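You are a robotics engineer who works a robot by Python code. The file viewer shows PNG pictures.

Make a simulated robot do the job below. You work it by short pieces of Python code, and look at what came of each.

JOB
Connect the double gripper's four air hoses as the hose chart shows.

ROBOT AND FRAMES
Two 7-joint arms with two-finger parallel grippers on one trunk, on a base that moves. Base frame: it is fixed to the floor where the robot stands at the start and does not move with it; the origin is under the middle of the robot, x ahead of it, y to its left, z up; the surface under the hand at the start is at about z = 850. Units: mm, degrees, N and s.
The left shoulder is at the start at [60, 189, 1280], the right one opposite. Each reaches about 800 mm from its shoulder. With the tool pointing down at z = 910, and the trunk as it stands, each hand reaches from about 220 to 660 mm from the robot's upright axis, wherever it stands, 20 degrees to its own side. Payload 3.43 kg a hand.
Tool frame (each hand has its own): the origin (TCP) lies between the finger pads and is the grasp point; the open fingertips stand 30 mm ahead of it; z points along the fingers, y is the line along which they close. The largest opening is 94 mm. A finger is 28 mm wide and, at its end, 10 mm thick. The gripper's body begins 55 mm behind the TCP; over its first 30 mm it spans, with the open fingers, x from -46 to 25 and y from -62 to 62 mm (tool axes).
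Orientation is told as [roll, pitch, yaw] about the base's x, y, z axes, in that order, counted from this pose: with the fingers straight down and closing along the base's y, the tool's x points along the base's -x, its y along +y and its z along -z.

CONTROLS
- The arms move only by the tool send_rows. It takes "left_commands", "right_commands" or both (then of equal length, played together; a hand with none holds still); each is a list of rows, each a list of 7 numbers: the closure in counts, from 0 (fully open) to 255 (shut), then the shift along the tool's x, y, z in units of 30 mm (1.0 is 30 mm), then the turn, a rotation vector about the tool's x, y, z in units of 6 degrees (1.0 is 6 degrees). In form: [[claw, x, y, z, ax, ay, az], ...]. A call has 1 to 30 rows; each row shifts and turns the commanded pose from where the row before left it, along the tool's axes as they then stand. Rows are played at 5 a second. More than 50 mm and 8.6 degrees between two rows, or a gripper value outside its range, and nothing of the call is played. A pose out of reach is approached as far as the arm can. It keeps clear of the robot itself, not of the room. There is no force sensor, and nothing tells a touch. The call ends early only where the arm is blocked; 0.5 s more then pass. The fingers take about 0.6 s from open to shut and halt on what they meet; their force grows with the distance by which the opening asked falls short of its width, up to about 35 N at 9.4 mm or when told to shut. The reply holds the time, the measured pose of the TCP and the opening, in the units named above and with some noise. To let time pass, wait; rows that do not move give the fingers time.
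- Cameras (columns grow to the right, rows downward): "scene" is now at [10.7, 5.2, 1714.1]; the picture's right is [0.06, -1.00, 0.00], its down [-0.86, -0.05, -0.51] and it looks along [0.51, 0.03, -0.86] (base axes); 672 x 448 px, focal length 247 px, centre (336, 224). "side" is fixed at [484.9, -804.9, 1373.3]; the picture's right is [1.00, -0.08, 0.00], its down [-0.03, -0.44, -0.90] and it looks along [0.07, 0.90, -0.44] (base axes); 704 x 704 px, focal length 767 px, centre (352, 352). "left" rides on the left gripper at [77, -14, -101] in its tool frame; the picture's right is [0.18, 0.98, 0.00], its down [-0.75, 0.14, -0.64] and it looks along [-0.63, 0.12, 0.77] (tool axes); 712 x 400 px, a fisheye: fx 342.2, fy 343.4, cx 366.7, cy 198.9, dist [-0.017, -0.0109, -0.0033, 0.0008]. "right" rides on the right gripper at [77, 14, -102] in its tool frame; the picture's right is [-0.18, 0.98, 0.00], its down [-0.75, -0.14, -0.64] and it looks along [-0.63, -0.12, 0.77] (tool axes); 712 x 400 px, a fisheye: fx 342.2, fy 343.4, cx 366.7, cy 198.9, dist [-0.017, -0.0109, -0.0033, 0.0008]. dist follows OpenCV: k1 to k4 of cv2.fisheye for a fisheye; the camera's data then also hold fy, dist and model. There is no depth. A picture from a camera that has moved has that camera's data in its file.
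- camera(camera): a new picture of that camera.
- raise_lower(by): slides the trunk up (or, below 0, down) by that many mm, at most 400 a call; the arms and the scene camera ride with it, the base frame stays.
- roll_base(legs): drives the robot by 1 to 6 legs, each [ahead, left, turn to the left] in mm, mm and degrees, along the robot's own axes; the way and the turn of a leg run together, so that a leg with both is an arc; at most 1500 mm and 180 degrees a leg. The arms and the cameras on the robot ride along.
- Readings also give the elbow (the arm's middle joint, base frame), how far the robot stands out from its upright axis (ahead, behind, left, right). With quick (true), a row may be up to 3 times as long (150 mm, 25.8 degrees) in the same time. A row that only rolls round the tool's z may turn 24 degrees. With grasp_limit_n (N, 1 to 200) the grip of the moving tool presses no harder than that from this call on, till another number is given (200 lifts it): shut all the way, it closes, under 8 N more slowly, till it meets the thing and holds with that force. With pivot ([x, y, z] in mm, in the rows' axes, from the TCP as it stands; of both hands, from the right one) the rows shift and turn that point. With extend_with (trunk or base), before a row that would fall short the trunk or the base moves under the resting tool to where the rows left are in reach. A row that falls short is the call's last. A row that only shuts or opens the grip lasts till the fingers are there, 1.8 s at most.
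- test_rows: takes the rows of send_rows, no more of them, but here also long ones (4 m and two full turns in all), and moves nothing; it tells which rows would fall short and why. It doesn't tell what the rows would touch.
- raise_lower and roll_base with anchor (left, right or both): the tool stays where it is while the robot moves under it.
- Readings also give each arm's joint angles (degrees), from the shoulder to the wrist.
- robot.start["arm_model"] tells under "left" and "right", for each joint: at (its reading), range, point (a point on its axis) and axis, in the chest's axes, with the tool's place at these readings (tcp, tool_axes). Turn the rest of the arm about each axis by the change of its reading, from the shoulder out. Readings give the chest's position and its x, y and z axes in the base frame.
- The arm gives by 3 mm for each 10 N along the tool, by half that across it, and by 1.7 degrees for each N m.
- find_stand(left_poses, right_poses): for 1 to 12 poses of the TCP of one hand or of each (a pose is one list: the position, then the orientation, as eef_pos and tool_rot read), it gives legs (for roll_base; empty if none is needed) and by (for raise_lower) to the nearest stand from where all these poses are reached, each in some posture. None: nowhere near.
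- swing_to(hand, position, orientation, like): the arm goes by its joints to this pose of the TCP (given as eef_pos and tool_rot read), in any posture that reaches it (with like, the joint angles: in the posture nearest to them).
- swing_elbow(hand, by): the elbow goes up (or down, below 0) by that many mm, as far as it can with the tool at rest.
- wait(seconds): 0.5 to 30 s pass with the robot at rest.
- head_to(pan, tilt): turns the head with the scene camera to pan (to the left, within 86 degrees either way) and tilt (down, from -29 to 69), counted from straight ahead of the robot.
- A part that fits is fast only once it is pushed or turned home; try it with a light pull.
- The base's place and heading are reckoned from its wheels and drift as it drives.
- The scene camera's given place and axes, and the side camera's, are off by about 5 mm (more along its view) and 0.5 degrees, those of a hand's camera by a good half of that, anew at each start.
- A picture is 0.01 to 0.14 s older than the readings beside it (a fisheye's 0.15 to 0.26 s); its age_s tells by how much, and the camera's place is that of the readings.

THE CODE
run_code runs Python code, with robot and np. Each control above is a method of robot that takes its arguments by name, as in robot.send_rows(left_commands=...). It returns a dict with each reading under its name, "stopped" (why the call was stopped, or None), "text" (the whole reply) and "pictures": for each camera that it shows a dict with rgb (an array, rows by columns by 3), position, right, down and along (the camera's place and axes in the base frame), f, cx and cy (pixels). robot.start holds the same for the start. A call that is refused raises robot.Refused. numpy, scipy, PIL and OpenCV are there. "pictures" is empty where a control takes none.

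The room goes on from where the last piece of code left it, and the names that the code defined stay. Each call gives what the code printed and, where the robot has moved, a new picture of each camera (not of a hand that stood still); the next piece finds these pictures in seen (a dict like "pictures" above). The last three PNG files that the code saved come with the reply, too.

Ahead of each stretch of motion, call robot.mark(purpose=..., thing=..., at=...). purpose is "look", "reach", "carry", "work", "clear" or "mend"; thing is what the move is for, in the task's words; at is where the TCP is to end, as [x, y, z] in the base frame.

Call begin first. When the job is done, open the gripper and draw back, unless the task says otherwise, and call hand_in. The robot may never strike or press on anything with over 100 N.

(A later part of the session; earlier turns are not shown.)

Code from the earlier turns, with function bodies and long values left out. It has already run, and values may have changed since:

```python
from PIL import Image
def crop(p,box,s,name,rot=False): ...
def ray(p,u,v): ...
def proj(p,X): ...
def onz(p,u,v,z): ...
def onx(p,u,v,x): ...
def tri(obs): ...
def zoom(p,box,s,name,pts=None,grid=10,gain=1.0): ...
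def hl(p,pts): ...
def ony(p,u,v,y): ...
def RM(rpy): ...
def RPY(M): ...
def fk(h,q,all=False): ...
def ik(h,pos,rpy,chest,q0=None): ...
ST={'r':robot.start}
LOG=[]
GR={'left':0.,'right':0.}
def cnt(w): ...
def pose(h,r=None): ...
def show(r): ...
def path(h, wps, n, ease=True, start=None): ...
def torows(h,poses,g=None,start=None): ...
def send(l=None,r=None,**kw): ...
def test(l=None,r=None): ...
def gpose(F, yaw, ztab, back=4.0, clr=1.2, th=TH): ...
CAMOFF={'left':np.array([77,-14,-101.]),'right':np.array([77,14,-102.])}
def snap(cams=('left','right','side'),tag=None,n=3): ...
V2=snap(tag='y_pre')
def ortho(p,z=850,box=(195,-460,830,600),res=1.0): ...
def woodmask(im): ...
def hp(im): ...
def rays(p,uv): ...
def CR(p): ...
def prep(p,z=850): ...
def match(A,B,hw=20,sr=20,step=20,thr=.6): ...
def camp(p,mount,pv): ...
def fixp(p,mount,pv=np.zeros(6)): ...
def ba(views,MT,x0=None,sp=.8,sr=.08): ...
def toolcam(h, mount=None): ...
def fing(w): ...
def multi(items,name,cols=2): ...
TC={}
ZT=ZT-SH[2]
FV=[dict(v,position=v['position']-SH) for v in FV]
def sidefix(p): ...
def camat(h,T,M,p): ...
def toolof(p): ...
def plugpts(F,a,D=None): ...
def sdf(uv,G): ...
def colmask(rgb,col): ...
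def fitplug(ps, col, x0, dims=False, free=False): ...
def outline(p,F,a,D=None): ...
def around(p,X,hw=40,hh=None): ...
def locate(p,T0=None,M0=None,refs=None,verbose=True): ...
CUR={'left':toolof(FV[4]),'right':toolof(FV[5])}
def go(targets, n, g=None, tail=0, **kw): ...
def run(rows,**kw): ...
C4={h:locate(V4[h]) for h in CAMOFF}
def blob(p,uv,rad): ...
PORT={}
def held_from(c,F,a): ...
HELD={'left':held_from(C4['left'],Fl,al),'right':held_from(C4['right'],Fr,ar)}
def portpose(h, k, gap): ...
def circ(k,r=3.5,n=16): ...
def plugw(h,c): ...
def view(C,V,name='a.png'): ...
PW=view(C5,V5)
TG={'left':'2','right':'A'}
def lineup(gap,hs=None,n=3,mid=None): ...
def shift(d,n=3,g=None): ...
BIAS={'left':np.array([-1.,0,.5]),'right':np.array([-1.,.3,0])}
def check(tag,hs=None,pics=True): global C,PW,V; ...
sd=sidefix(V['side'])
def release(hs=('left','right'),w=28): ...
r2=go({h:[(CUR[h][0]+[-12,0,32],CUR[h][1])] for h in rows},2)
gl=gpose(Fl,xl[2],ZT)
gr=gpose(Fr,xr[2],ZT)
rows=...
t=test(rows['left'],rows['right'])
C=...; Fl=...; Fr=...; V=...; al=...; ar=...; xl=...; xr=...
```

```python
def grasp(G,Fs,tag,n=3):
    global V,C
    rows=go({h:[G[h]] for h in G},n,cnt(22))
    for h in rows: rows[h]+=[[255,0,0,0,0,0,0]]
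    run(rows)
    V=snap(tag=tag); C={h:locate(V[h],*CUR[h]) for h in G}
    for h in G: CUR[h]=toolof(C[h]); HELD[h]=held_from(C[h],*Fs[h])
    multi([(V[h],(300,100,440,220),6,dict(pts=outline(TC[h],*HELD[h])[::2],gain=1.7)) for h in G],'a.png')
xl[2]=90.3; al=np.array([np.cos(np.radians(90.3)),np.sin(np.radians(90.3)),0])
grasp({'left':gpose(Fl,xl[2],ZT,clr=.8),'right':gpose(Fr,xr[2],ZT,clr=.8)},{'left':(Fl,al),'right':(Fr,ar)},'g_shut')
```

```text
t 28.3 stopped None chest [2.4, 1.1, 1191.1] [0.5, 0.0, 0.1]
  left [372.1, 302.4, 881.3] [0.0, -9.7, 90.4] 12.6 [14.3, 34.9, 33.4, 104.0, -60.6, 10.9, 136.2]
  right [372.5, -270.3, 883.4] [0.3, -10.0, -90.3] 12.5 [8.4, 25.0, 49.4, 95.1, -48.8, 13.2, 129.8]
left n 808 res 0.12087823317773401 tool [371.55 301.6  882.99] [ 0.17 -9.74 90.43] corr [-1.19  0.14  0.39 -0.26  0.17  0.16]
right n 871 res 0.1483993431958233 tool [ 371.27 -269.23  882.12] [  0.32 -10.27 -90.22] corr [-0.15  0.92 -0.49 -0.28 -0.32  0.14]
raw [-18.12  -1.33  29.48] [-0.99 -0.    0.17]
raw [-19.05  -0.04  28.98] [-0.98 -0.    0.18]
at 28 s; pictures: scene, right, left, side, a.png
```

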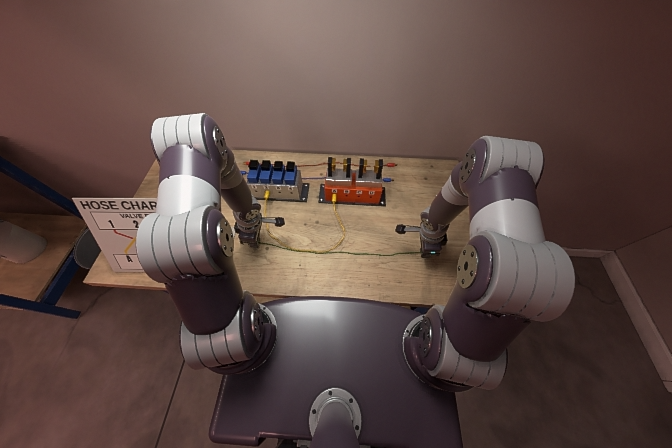

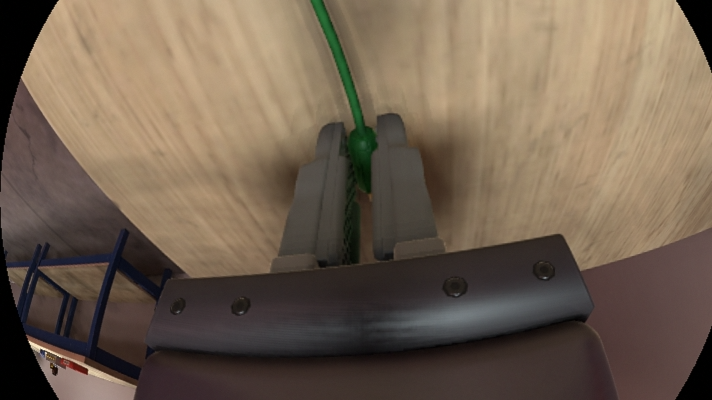

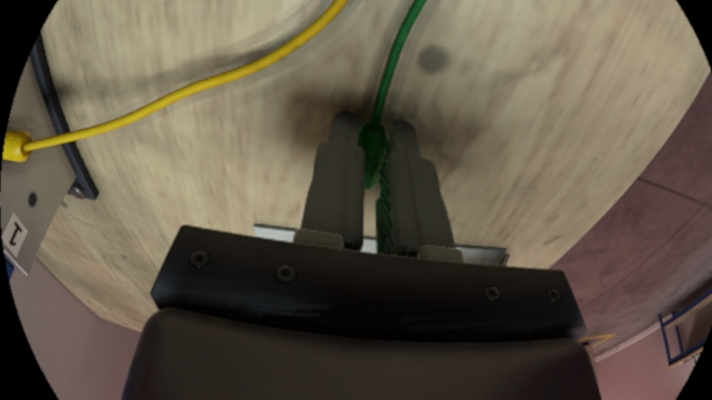

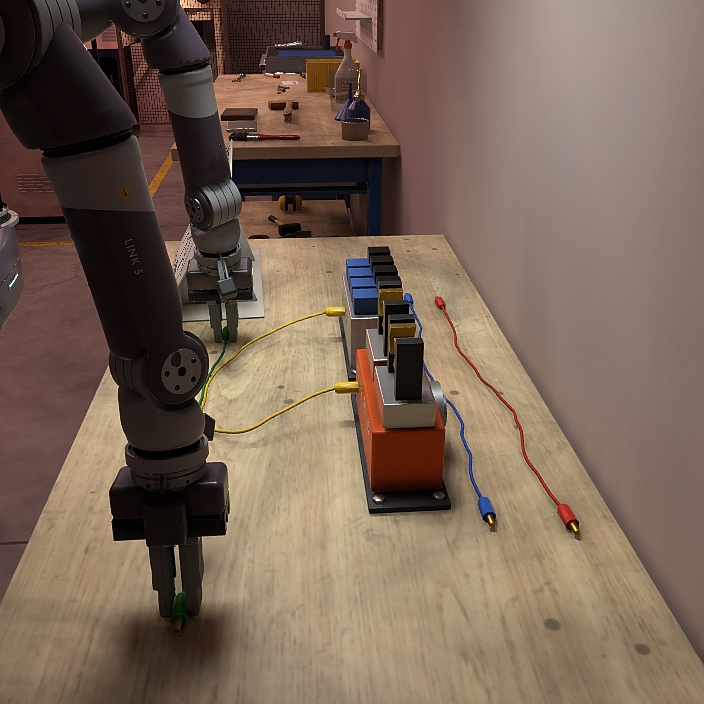

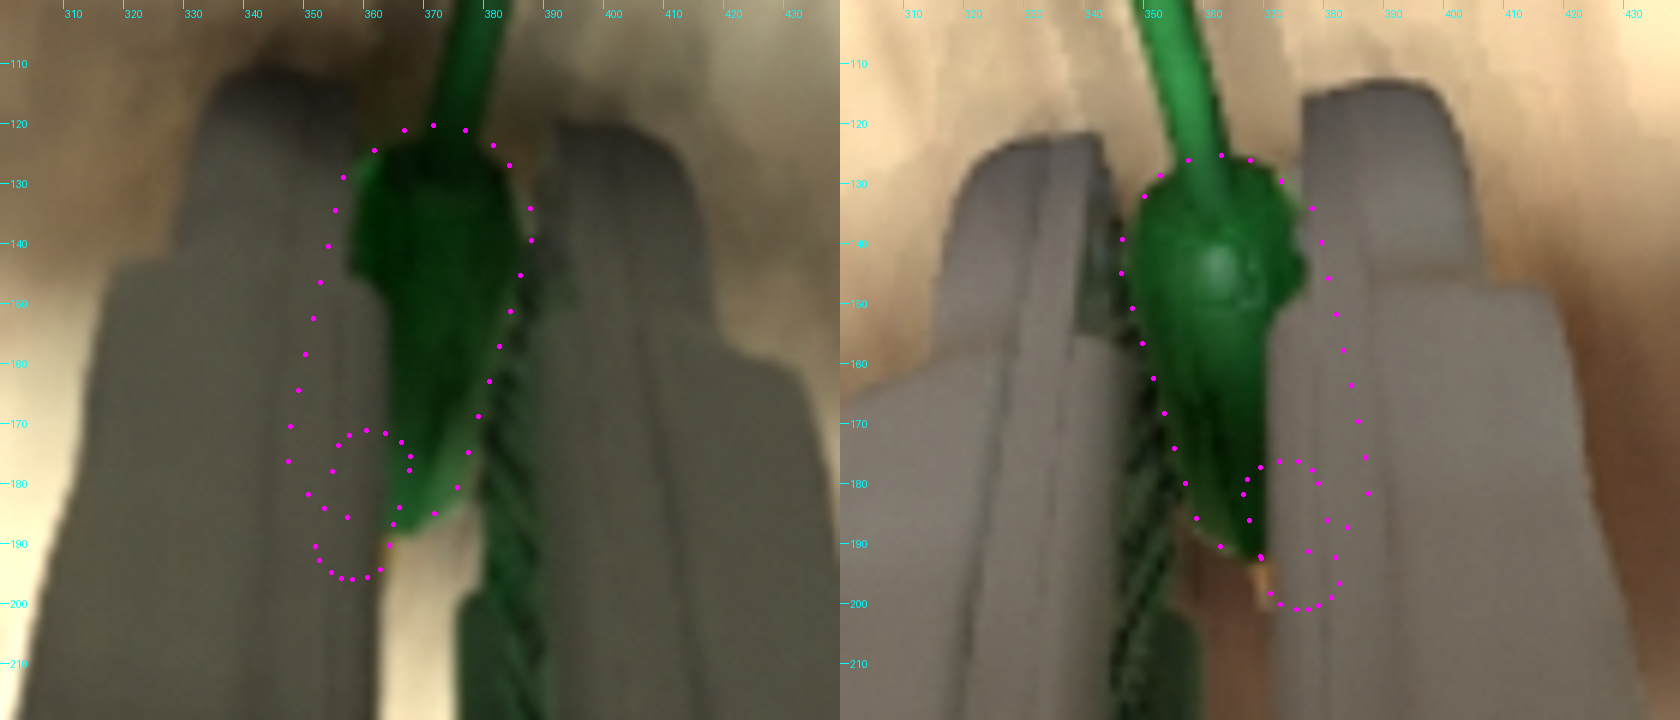

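```python
TG={'left':'3','right':'D'}
AIM={'left':np.array([0,-.3,0]),'right':np.array([0,.2,-.3])}
def portpose(h,k,gap):
    f,b=HELD[h]; th=np.degrees(np.arctan2(b[2],-b[0])); M=RM([0,-th,0])
    return PORT[k]+AIM[h]-np.array([gap,0,0])-M@f,M
pl=portpose('left','3',21); pr=portpose('right','D',21)
robot.mark(purpose='carry',thing='green hose to ports 3 and D',at=pl[0].tolist())
rows=go({'left':[(CUR['left'][0]+[4,-8,45],[0,-10,86],2),([440,262,962],[0,-10,35],6),(pl[0]+[-18,0,3],pl[1],5),(*pl,1.5)],
         'right':[(CUR['right'][0]+[6,15,40],[0,-10,-86],2),([440,-150,950],[0,-10,-35],6),(pr[0]+[-18,0,3],pr[1],5),(*pr,1.5)]},20)
t=test(rows['left'],rows['right'])
if 'every row is in reach' in t['text']:
    run(rows); check('g_port')
```

```text
every row is in reach
t 32.7 stopped None chest [2.4, 1.2, 1188.2] [0.5, 0.0, 0.1]
  left [517.7, 247.7, 923.2] [0.4, -10.0, -0.1] 12.6 [7.9, 54.4, -4.3, 104.0, 4.1, 15.9, -11.8]
  right [516.4, -88.6, 926.6] [0.4, -10.0, -0.2] 12.5 [-13.2, 48.3, 8.8, 94.8, -6.4, 18.2, 19.5]
left n 1115 res 0.12353112092015005 tool [514.24 246.84 925.48] [ 0.31 -9.98 -0.25] corr [-2.25 -0.29  1.86 -0.09  0.02 -0.17]
right n 1370 res 0.13018541209313964 tool [514.39 -88.37 925.33] [  0.34 -10.01  -0.29] corr [-0.73 -0.17 -1.17 -0.06 -0.01 -0.1 ]
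left 3 gap 21.7 tip off y,z [ 1.1  -0.14] axis [57.3  -0.2   0.25]
right D gap 20.92 tip off y,z [-1.29  0.38] axis [57.3  -0.23 -0.27]
at 33 s; pictures: scene, right, left, side, a.png
```

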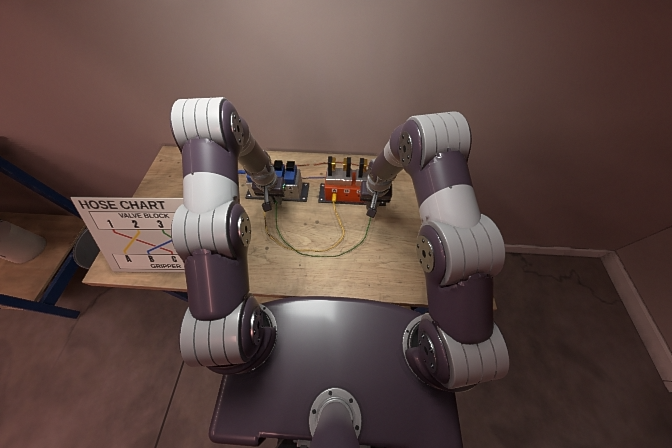

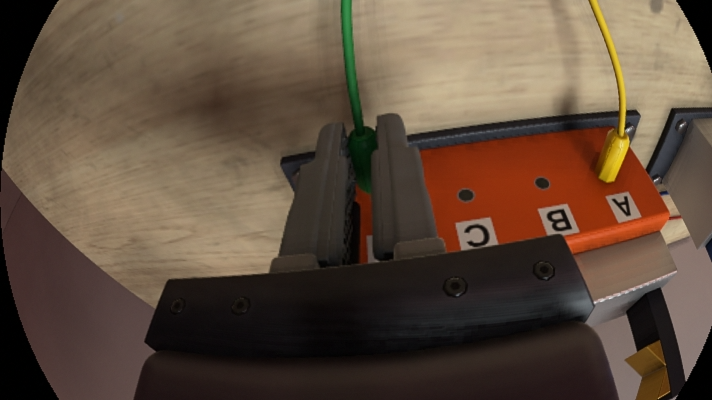

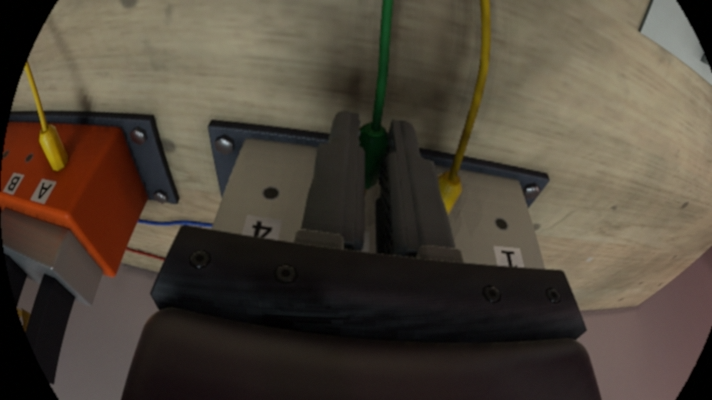

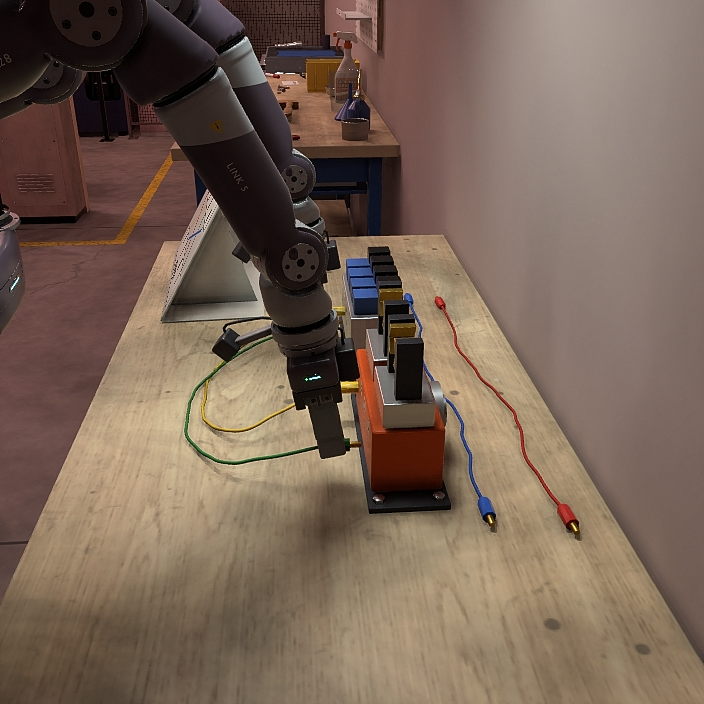

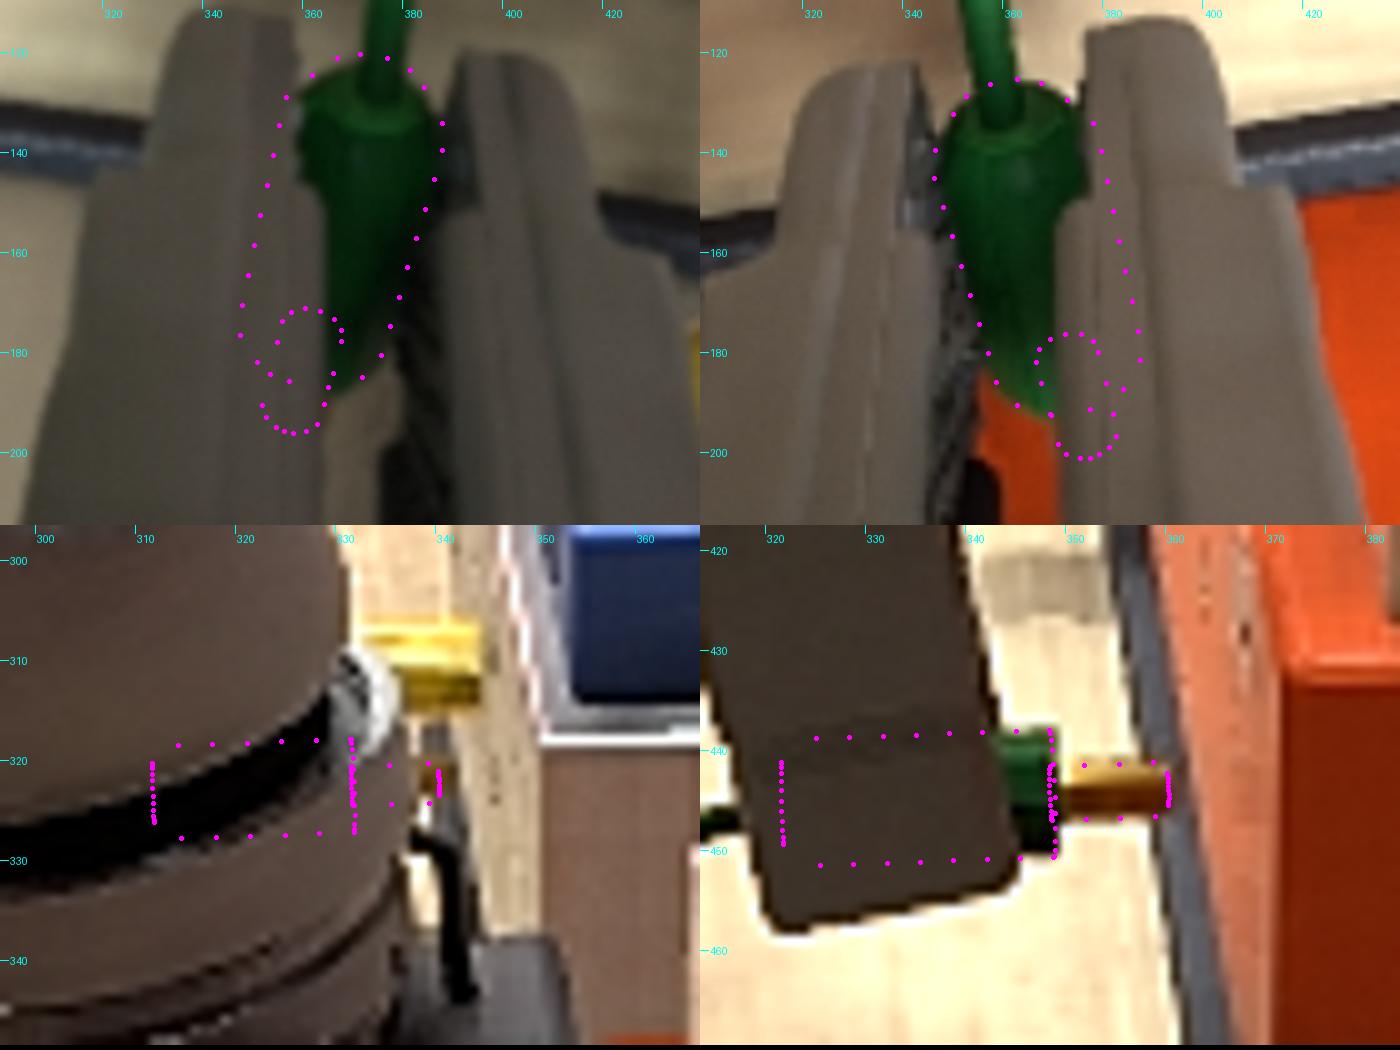

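```python
def nudge(gap,n=3,hs=None):
    t={}
    for h in hs or TG:
        F,a=PW[h]; e=PORT[TG[h]]+AIM[h]-(F+13*a); dx=PORT[TG[h]][0]-F[0]-gap; T,M=CUR[h]
        t[h]=[(T+[dx*.4,e[1],e[2]],M,1),(T+[dx,e[1],e[2]],M,1)]
    return run(go(t,n))
robot.mark(purpose='work',thing='push green plugs into ports 3 and D',at=portpose('left','3',0)[0].tolist())
nudge(14.5); check('g14',pics=False)
```

```text
Traceback (most recent call last):
  File "code33", line 9, in <module>
    nudge(14.5); check('g14',pics=False)
    ~~~~~^^^^^^
  File "code33", line 7, in nudge
    return run(go(t,n))
               ~~^^^^^
  File "code19", line 30, in go
    ps=path(h,w,n,start=CUR[h]); rows[h]=torows(h,ps,gg,start=CUR[h]); rows[h]+=[[rows[h][-1][0],0,0,0,0,0,0]]*tail
  File "code9", line 19, in path
    s=np.r_[0,np.cumsum(seg)]; s/=s[-1]
                               ^^^^^^^^
numpy._core._exceptions._UFuncOutputCastingError: Cannot cast ufunc 'divide' output from dtype('float64') to dtype('int64') with casting rule 'same_kind'
at 33 s; pictures: none, as the robot has not moved
```

```python
def nudge(gap,n=3,hs=None):
    t={}
    for h in hs or TG:
        F,a=PW[h]; e=PORT[TG[h]]+AIM[h]-(F+13*a); dx=PORT[TG[h]][0]-F[0]-gap; T,M=CUR[h]
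        t[h]=[(T+[dx*.4,e[1],e[2]],M,1.),(T+[dx,e[1],e[2]],M,1.)]
    return run(go(t,n))
nudge(14.5); check('g14',pics=False)
```

```text
t 33.6 stopped None chest [2.6, 1.1, 1188.2] [0.5, 0.0, 0.1]
  left [524.3, 247.6, 925.6] [0.4, -9.9, -0.1] 12.6 [7.6, 55.3, -4.7, 102.3, 3.6, 17.1, -11.0]
  right [523.6, -86.8, 925.1] [0.4, -10.2, -0.4] 12.5 [-13.3, 49.5, 8.2, 92.9, -6.1, 19.5, 19.2]
left n 1078 res 0.11555947679895263 tool [519.89 245.44 925.37] [  0.33 -10.04  -0.2 ] corr [-2.08 -1.44 -1.58 -0.07 -0.14 -0.11]
right n 1361 res 0.14144995069287708 tool [520.85 -86.61 925.38] [  0.34 -10.11  -0.31] corr [-1.1  -0.13  0.96 -0.06  0.09  0.08]
left 3 gap 16.03 tip off y,z [-0.26 -0.22] axis [57.3  -0.14  0.3 ]
right D gap 14.41 tip off y,z [0.45 0.5 ] axis [57.3  -0.25 -0.17]
at 34 s; pictures: scene, right, left, side
```

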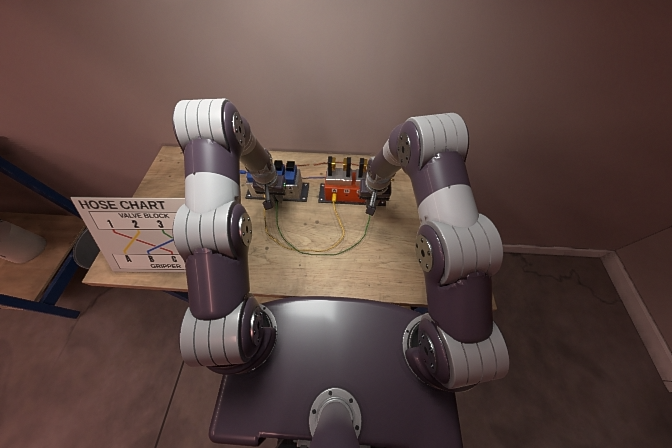

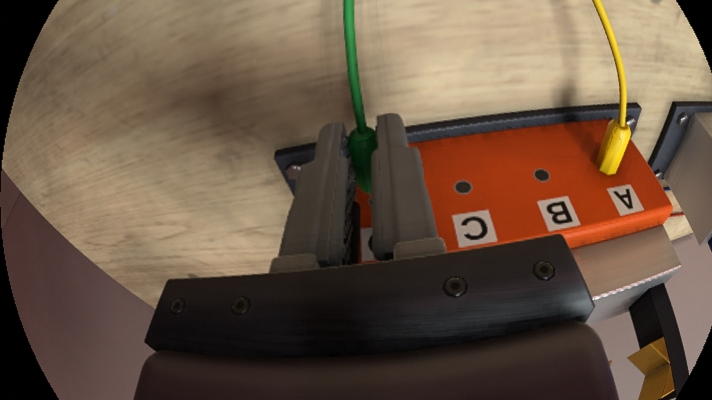

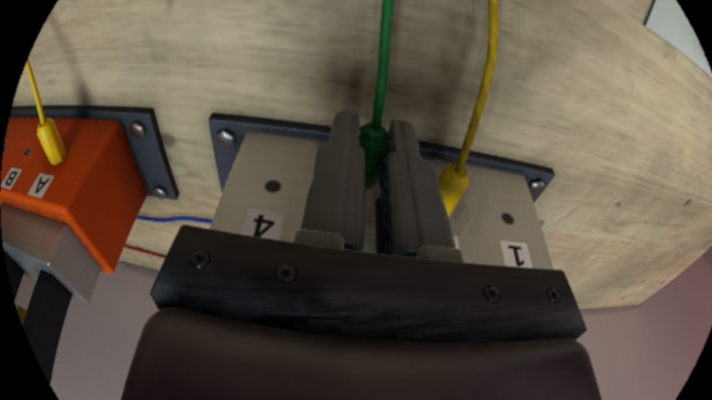

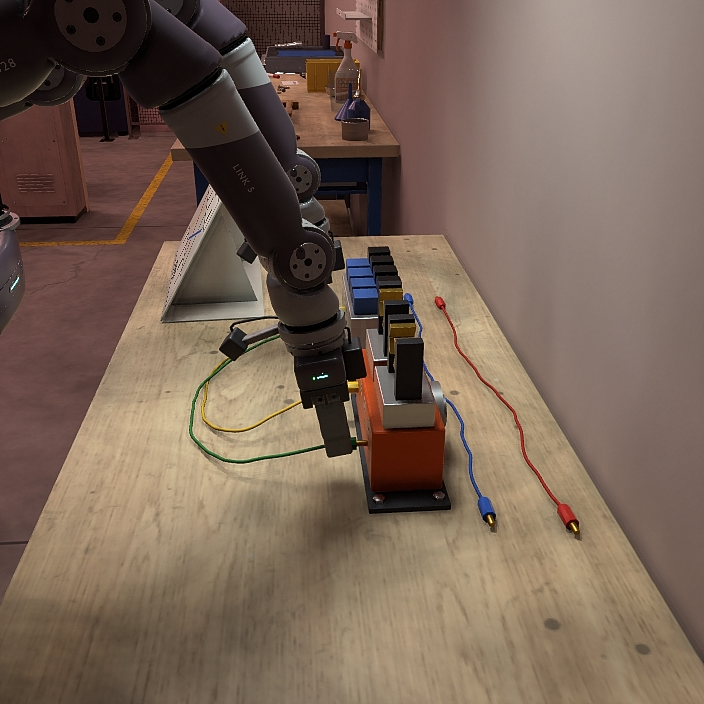

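```python
def gap(h): return PORT[TG[h]][0]-PW[h][0][0]
def push(tag,over=10.5,hs=None):
    hs=hs or list(TG)
    g0={h:gap(h) for h in hs}
    nudge(5,4,hs); check(tag+'in',hs,pics=False)
    if max(gap(h) for h in hs)>11: print('NOT ENTERED'); return None
    shift({h:[5+over,0,0] for h in hs},5); check(tag+'home',hs)
    return {h:over+gap(h) for h in hs}
LAG=push('g'); print(LAG)
```

```text
t 34.9 stopped None chest [0.5, 0.1, 1188.5] [0.3, 0.0, 0.1]
  left [531.4, 245.1, 923.9] [0.4, -9.7, 0.1] 12.6 [7.2, 56.9, -5.3, 99.5, 2.7, 19.3, -9.6]
  right [531.8, -86.9, 925.3] [0.2, -9.9, -0.5] 12.5 [-13.0, 51.2, 7.4, 90.3, -5.8, 21.3, 18.7]
left n 996 res 0.1240625363143075 tool [529.64 245.24 924.79] [ 0.35 -9.69 -0.05] corr [ 1.62  1.58  0.33 -0.05  0.01 -0.16]
right n 1311 res 0.1394122096294886 tool [529.38 -86.65 924.43] [  0.19 -10.    -0.46] corr [-0.22 -0.01 -0.67 -0.01 -0.1   0.04]
left 3 gap 6.43 tip off y,z [-0.35 -1.02] axis [57.3   0.01 -0.05]
right D gap 5.93 tip off y,z [ 0.23 -0.52] axis [57.3  -0.43 -0.27]
t 36.1 stopped None chest [-4.9, 1.7, 1188.9] [0.2, 0.0, 0.1]
  left [538.3, 246.2, 923.8] [0.3, -8.7, -0.1] 12.6 [7.0, 59.1, -6.2, 95.4, 1.9, 23.2, -8.9]
  right [537.4, -86.5, 925.0] [0.0, -9.4, -0.4] 12.5 [-12.6, 53.6, 6.3, 86.9, -4.6, 24.5, 17.1]
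left n 958 res 0.12971198276399612 tool [536.37 245.43 925.36] [ 0.32 -8.71 -0.14] corr [ 0.64 -0.12  0.83  0.02 -0.01 -0.04]
right n 1287 res 0.14115367077231555 tool [535.97 -86.78 924.9 ] [ 0.09 -9.29 -0.35] corr [ 0.88 -0.53  0.43  0.09  0.11  0.06]
left 3 gap 0.15 tip off y,z [-0.24 -1.06] axis [57.29 -0.09 -1.03]
right D gap -0.35 tip off y,z [ 0.12 -0.51] axis [57.29 -0.34 -0.99]
{'left': np.float64(10.648749054942982), 'right': np.float64(10.151750583191642)}
at 36 s; pictures: scene, right, left, side, a.png
```

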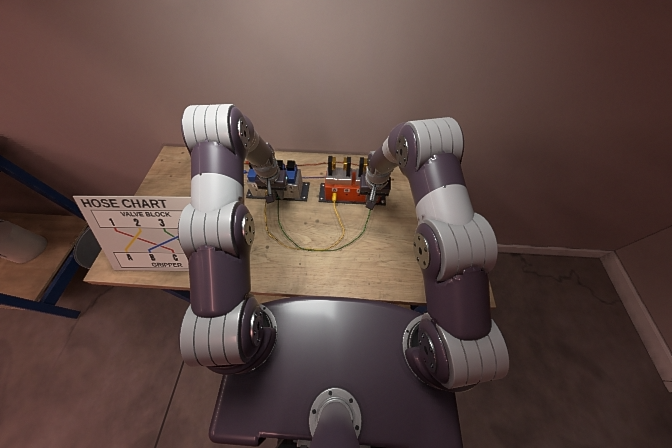

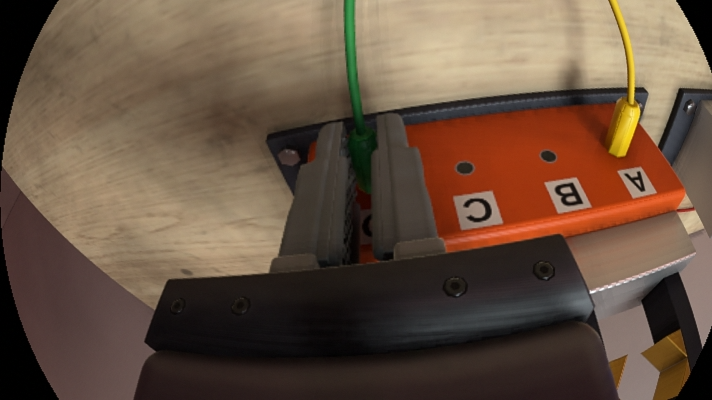

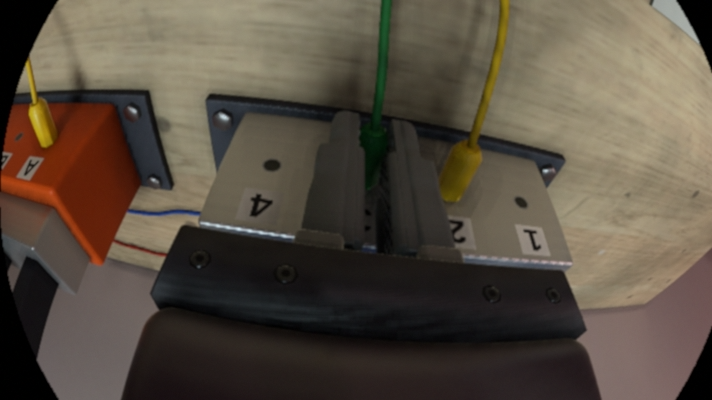

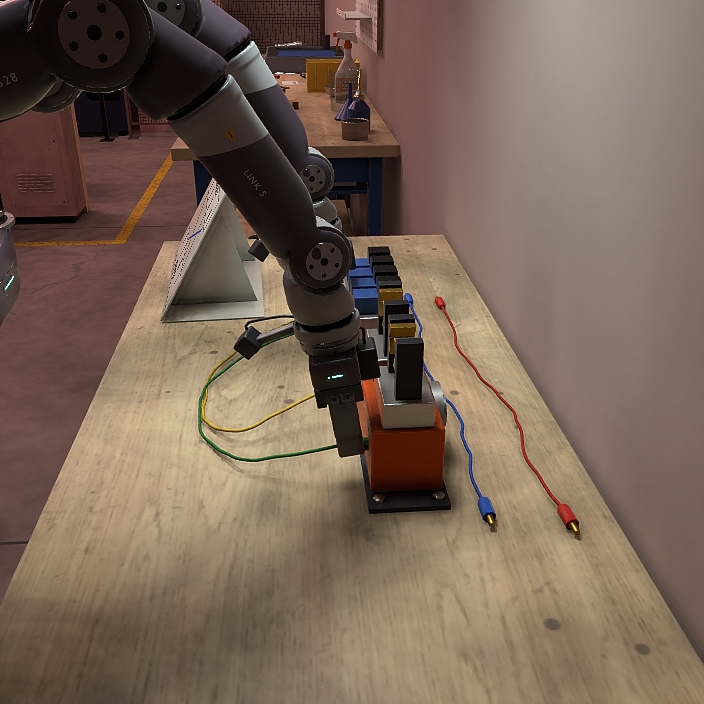

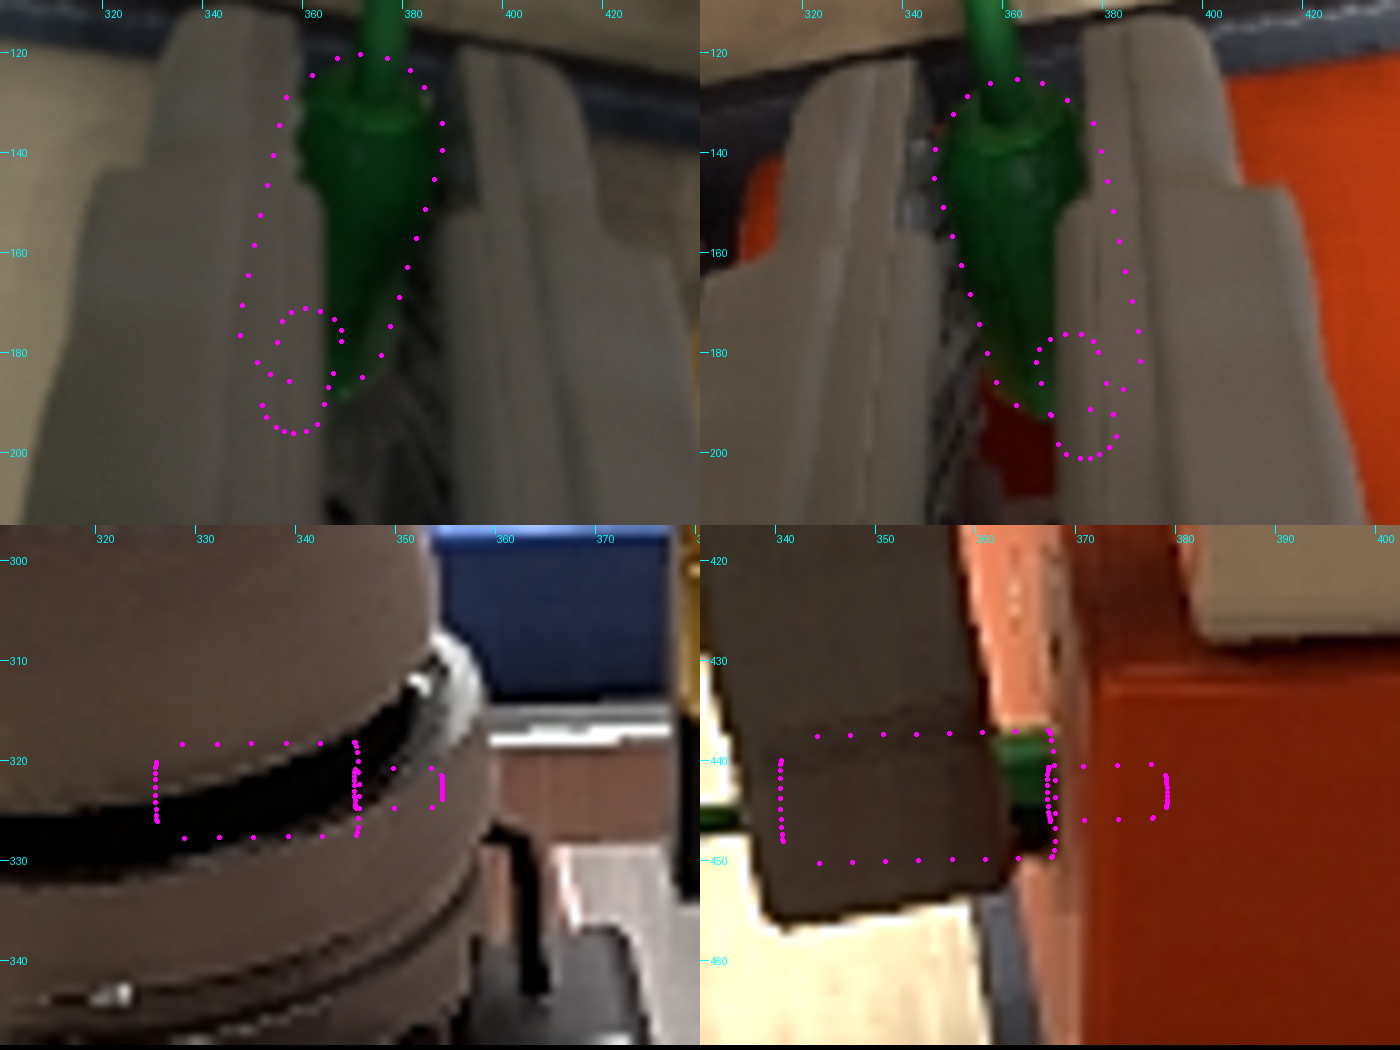

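```python
shift({h:[-(LAG[h]+2.5),0,0] for h in TG},4); check('gpull',pics=False)
sd=sidefix(V['side']); SDlast=sd
PL={}
for n,col,x0,vs in [('bL','blue',[678,445,90],[FV[0],FV[2],FV[6]]),('bR','blue',[679,-170,-90],[FV[1],FV[5],FV[6]]),('rL','red',[728,426,95],[FV[0],FV[6]]),('rR','red',[762,-190,-88],[FV[1],FV[5],FV[6]])]:
    x,(F,a,_)=fitplug(vs,col,x0); PL[n]=(x,F,a); print(n,x[:3])
multi([(sd,around(sd,PL[n][1]-8*PL[n][2],25),8,dict(pts=outline(sd,*PL[n][1:]))) for n in PL],'a.png',4)
print(ST['r']['stands out'],ST['r']['chest position'])
zoom(seen['scene'],(0,140,672,448),2,'b.png',gain=2,grid=50)
```

```text
t 37.2 stopped None chest [3.0, 0.4, 1188.5] [1.0, 0.0, 0.1]
  left [537.6, 246.9, 923.8] [0.5, -9.8, 0.0] 12.6 [7.2, 57.0, -5.2, 98.7, 2.4, 19.6, -9.3]
  right [537.0, -86.5, 924.5] [0.2, -10.1, -0.6] 12.5 [-13.0, 51.5, 7.4, 89.6, -5.9, 21.7, 18.8]
left n 945 res 0.1297407939323482 tool [536.07 245.38 925.06] [ 0.42 -9.31 -0.12] corr [ 0.72 -0.81  0.12 -0.08  0.49 -0.13]
right n 1292 res 0.14907438759064148 tool [535.63 -86.78 924.52] [  0.14 -10.02  -0.45] corr [ 0.5  -0.26  0.34 -0.06  0.08  0.13]
left 3 gap 0.18 tip off y,z [-0.22 -0.98] axis [57.3  -0.05 -0.43]
right D gap -0.33 tip off y,z [ 0.08 -0.42] axis [57.3  -0.43 -0.25]
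bL [681.35 445.24  90.61]
bR [ 680.39 -172.15  -89.99]
rL [732.94 425.74  92.32]
rR [ 763.59 -190.94  -87.19]
[572.0, 230.0, 294.0, 267.0] [3.0, 0.4, 1188.5]
at 37 s; pictures: scene, side, a.png, b.png
```

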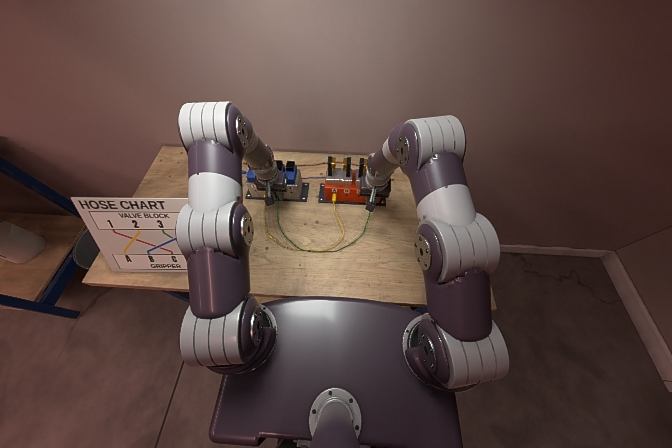

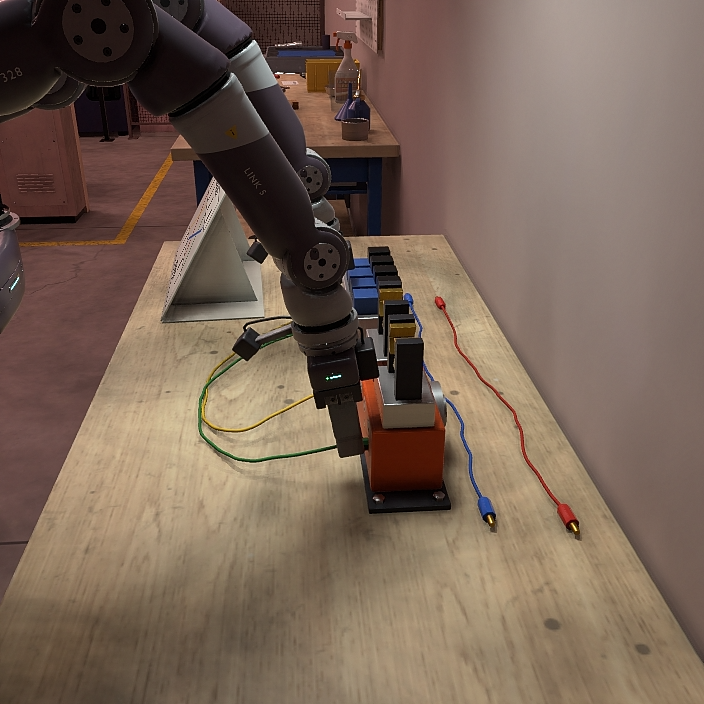

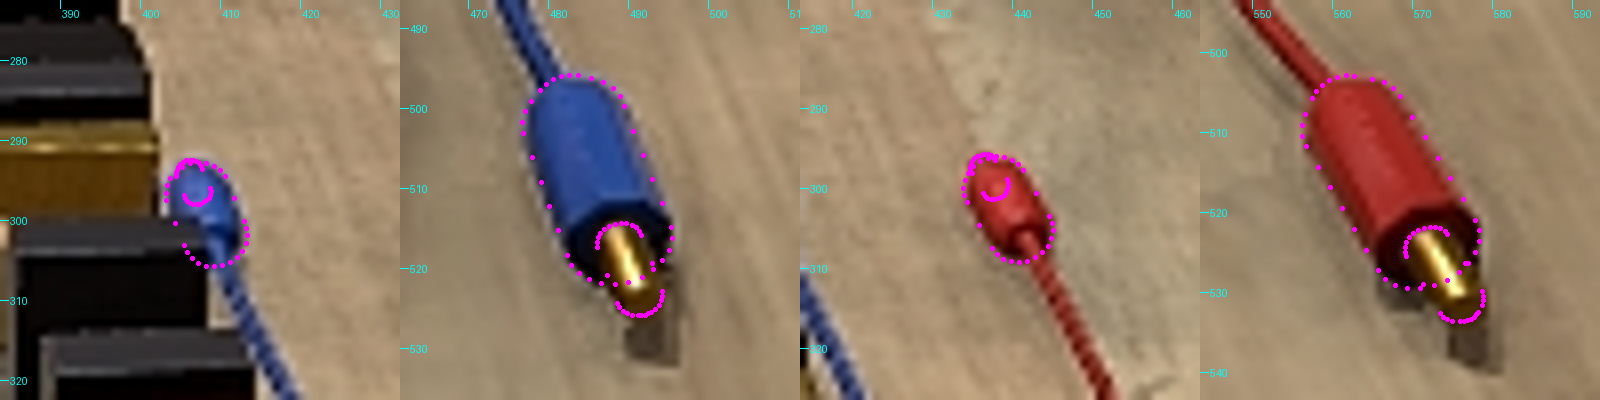

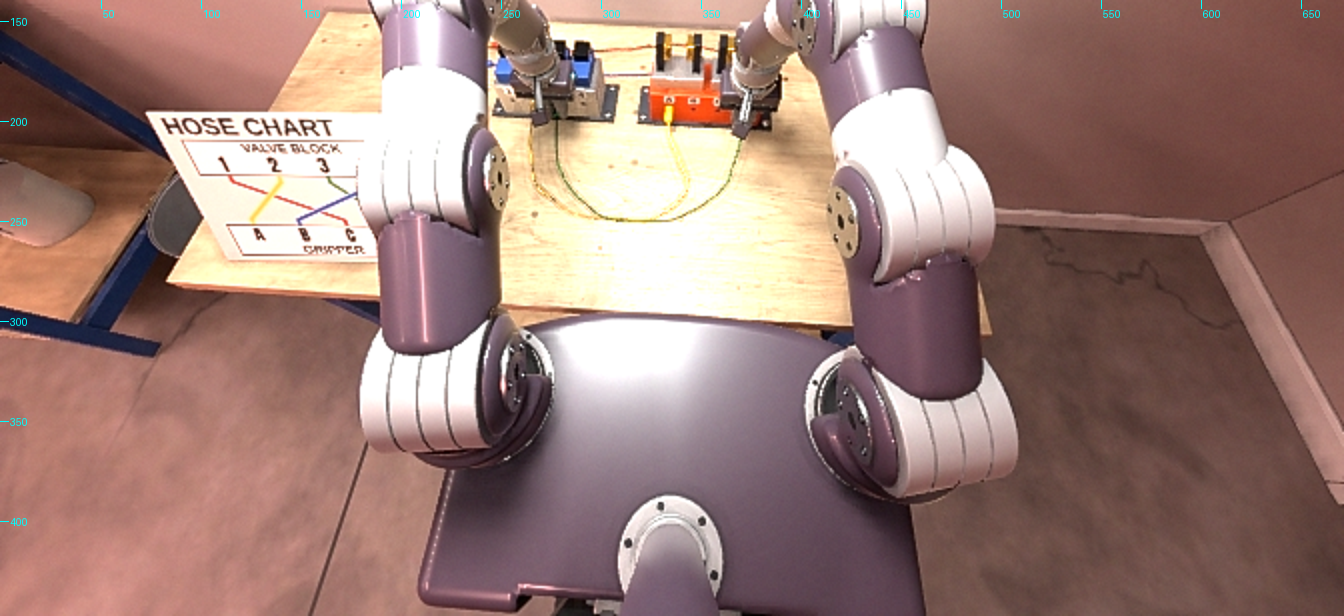

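```python
SC=snap(('scene',),'sc',n=12)['scene']
multi([(SC,(140,275,290,335),10,dict(gain=2.6)),(SC,(380,285,530,345),10,dict(gain=2.6))],'a.png',1)
multi([(V2['left'],(470,0,712,400),3,dict(gain=2.,grid=50)),(LOG[[t for t,_ in LOG].index('g_down')][1]['right'],(0,0,242,400),3,dict(gain=2.,grid=50))],'b.png')
print('chest side',ony(sd,3,333,-189),ony(sd,24,290,-189),ony(sd,3,333,-230),ony(sd,3,333,-120))
for q in [(163,292),(190,303),(412,306),(424,308)]: print(q,[onz(SC,*q,z) for z in (800,500,200,0)])
```

```text
chest side [ 233.6  -189.   1094.32] [ 258.33 -189.   1133.15] [ 250.34 -230.   1112.63] [ 205.42 -120.   1063.5 ]
(163, 292) [array([200.2 , 593.03, 800.  ]), array([268.36, 807.52, 500.  ]), array([ 336.51, 1022.01,  200.  ]), array([ 381.94, 1165.01,    0.  ])]
(190, 303) [array([170.82, 490.46, 800.  ]), array([228.26, 667.53, 500.  ]), array([285.69, 844.6 , 200.  ]), array([323.98, 962.65,   0.  ])]
(412, 306) [array([ 206.47, -229.38,  800.  ]), array([ 276.91, -314.92,  500.  ]), array([ 347.35, -400.47,  200.  ]), array([ 394.31, -457.5 ,    0.  ])]
(424, 308) [array([ 202.59, -267.38,  800.  ]), array([ 271.61, -366.78,  500.  ]), array([ 340.63, -466.19,  200.  ]), array([ 386.64, -532.46,    0.  ])]
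at 37 s; pictures: a.png, b.png
```

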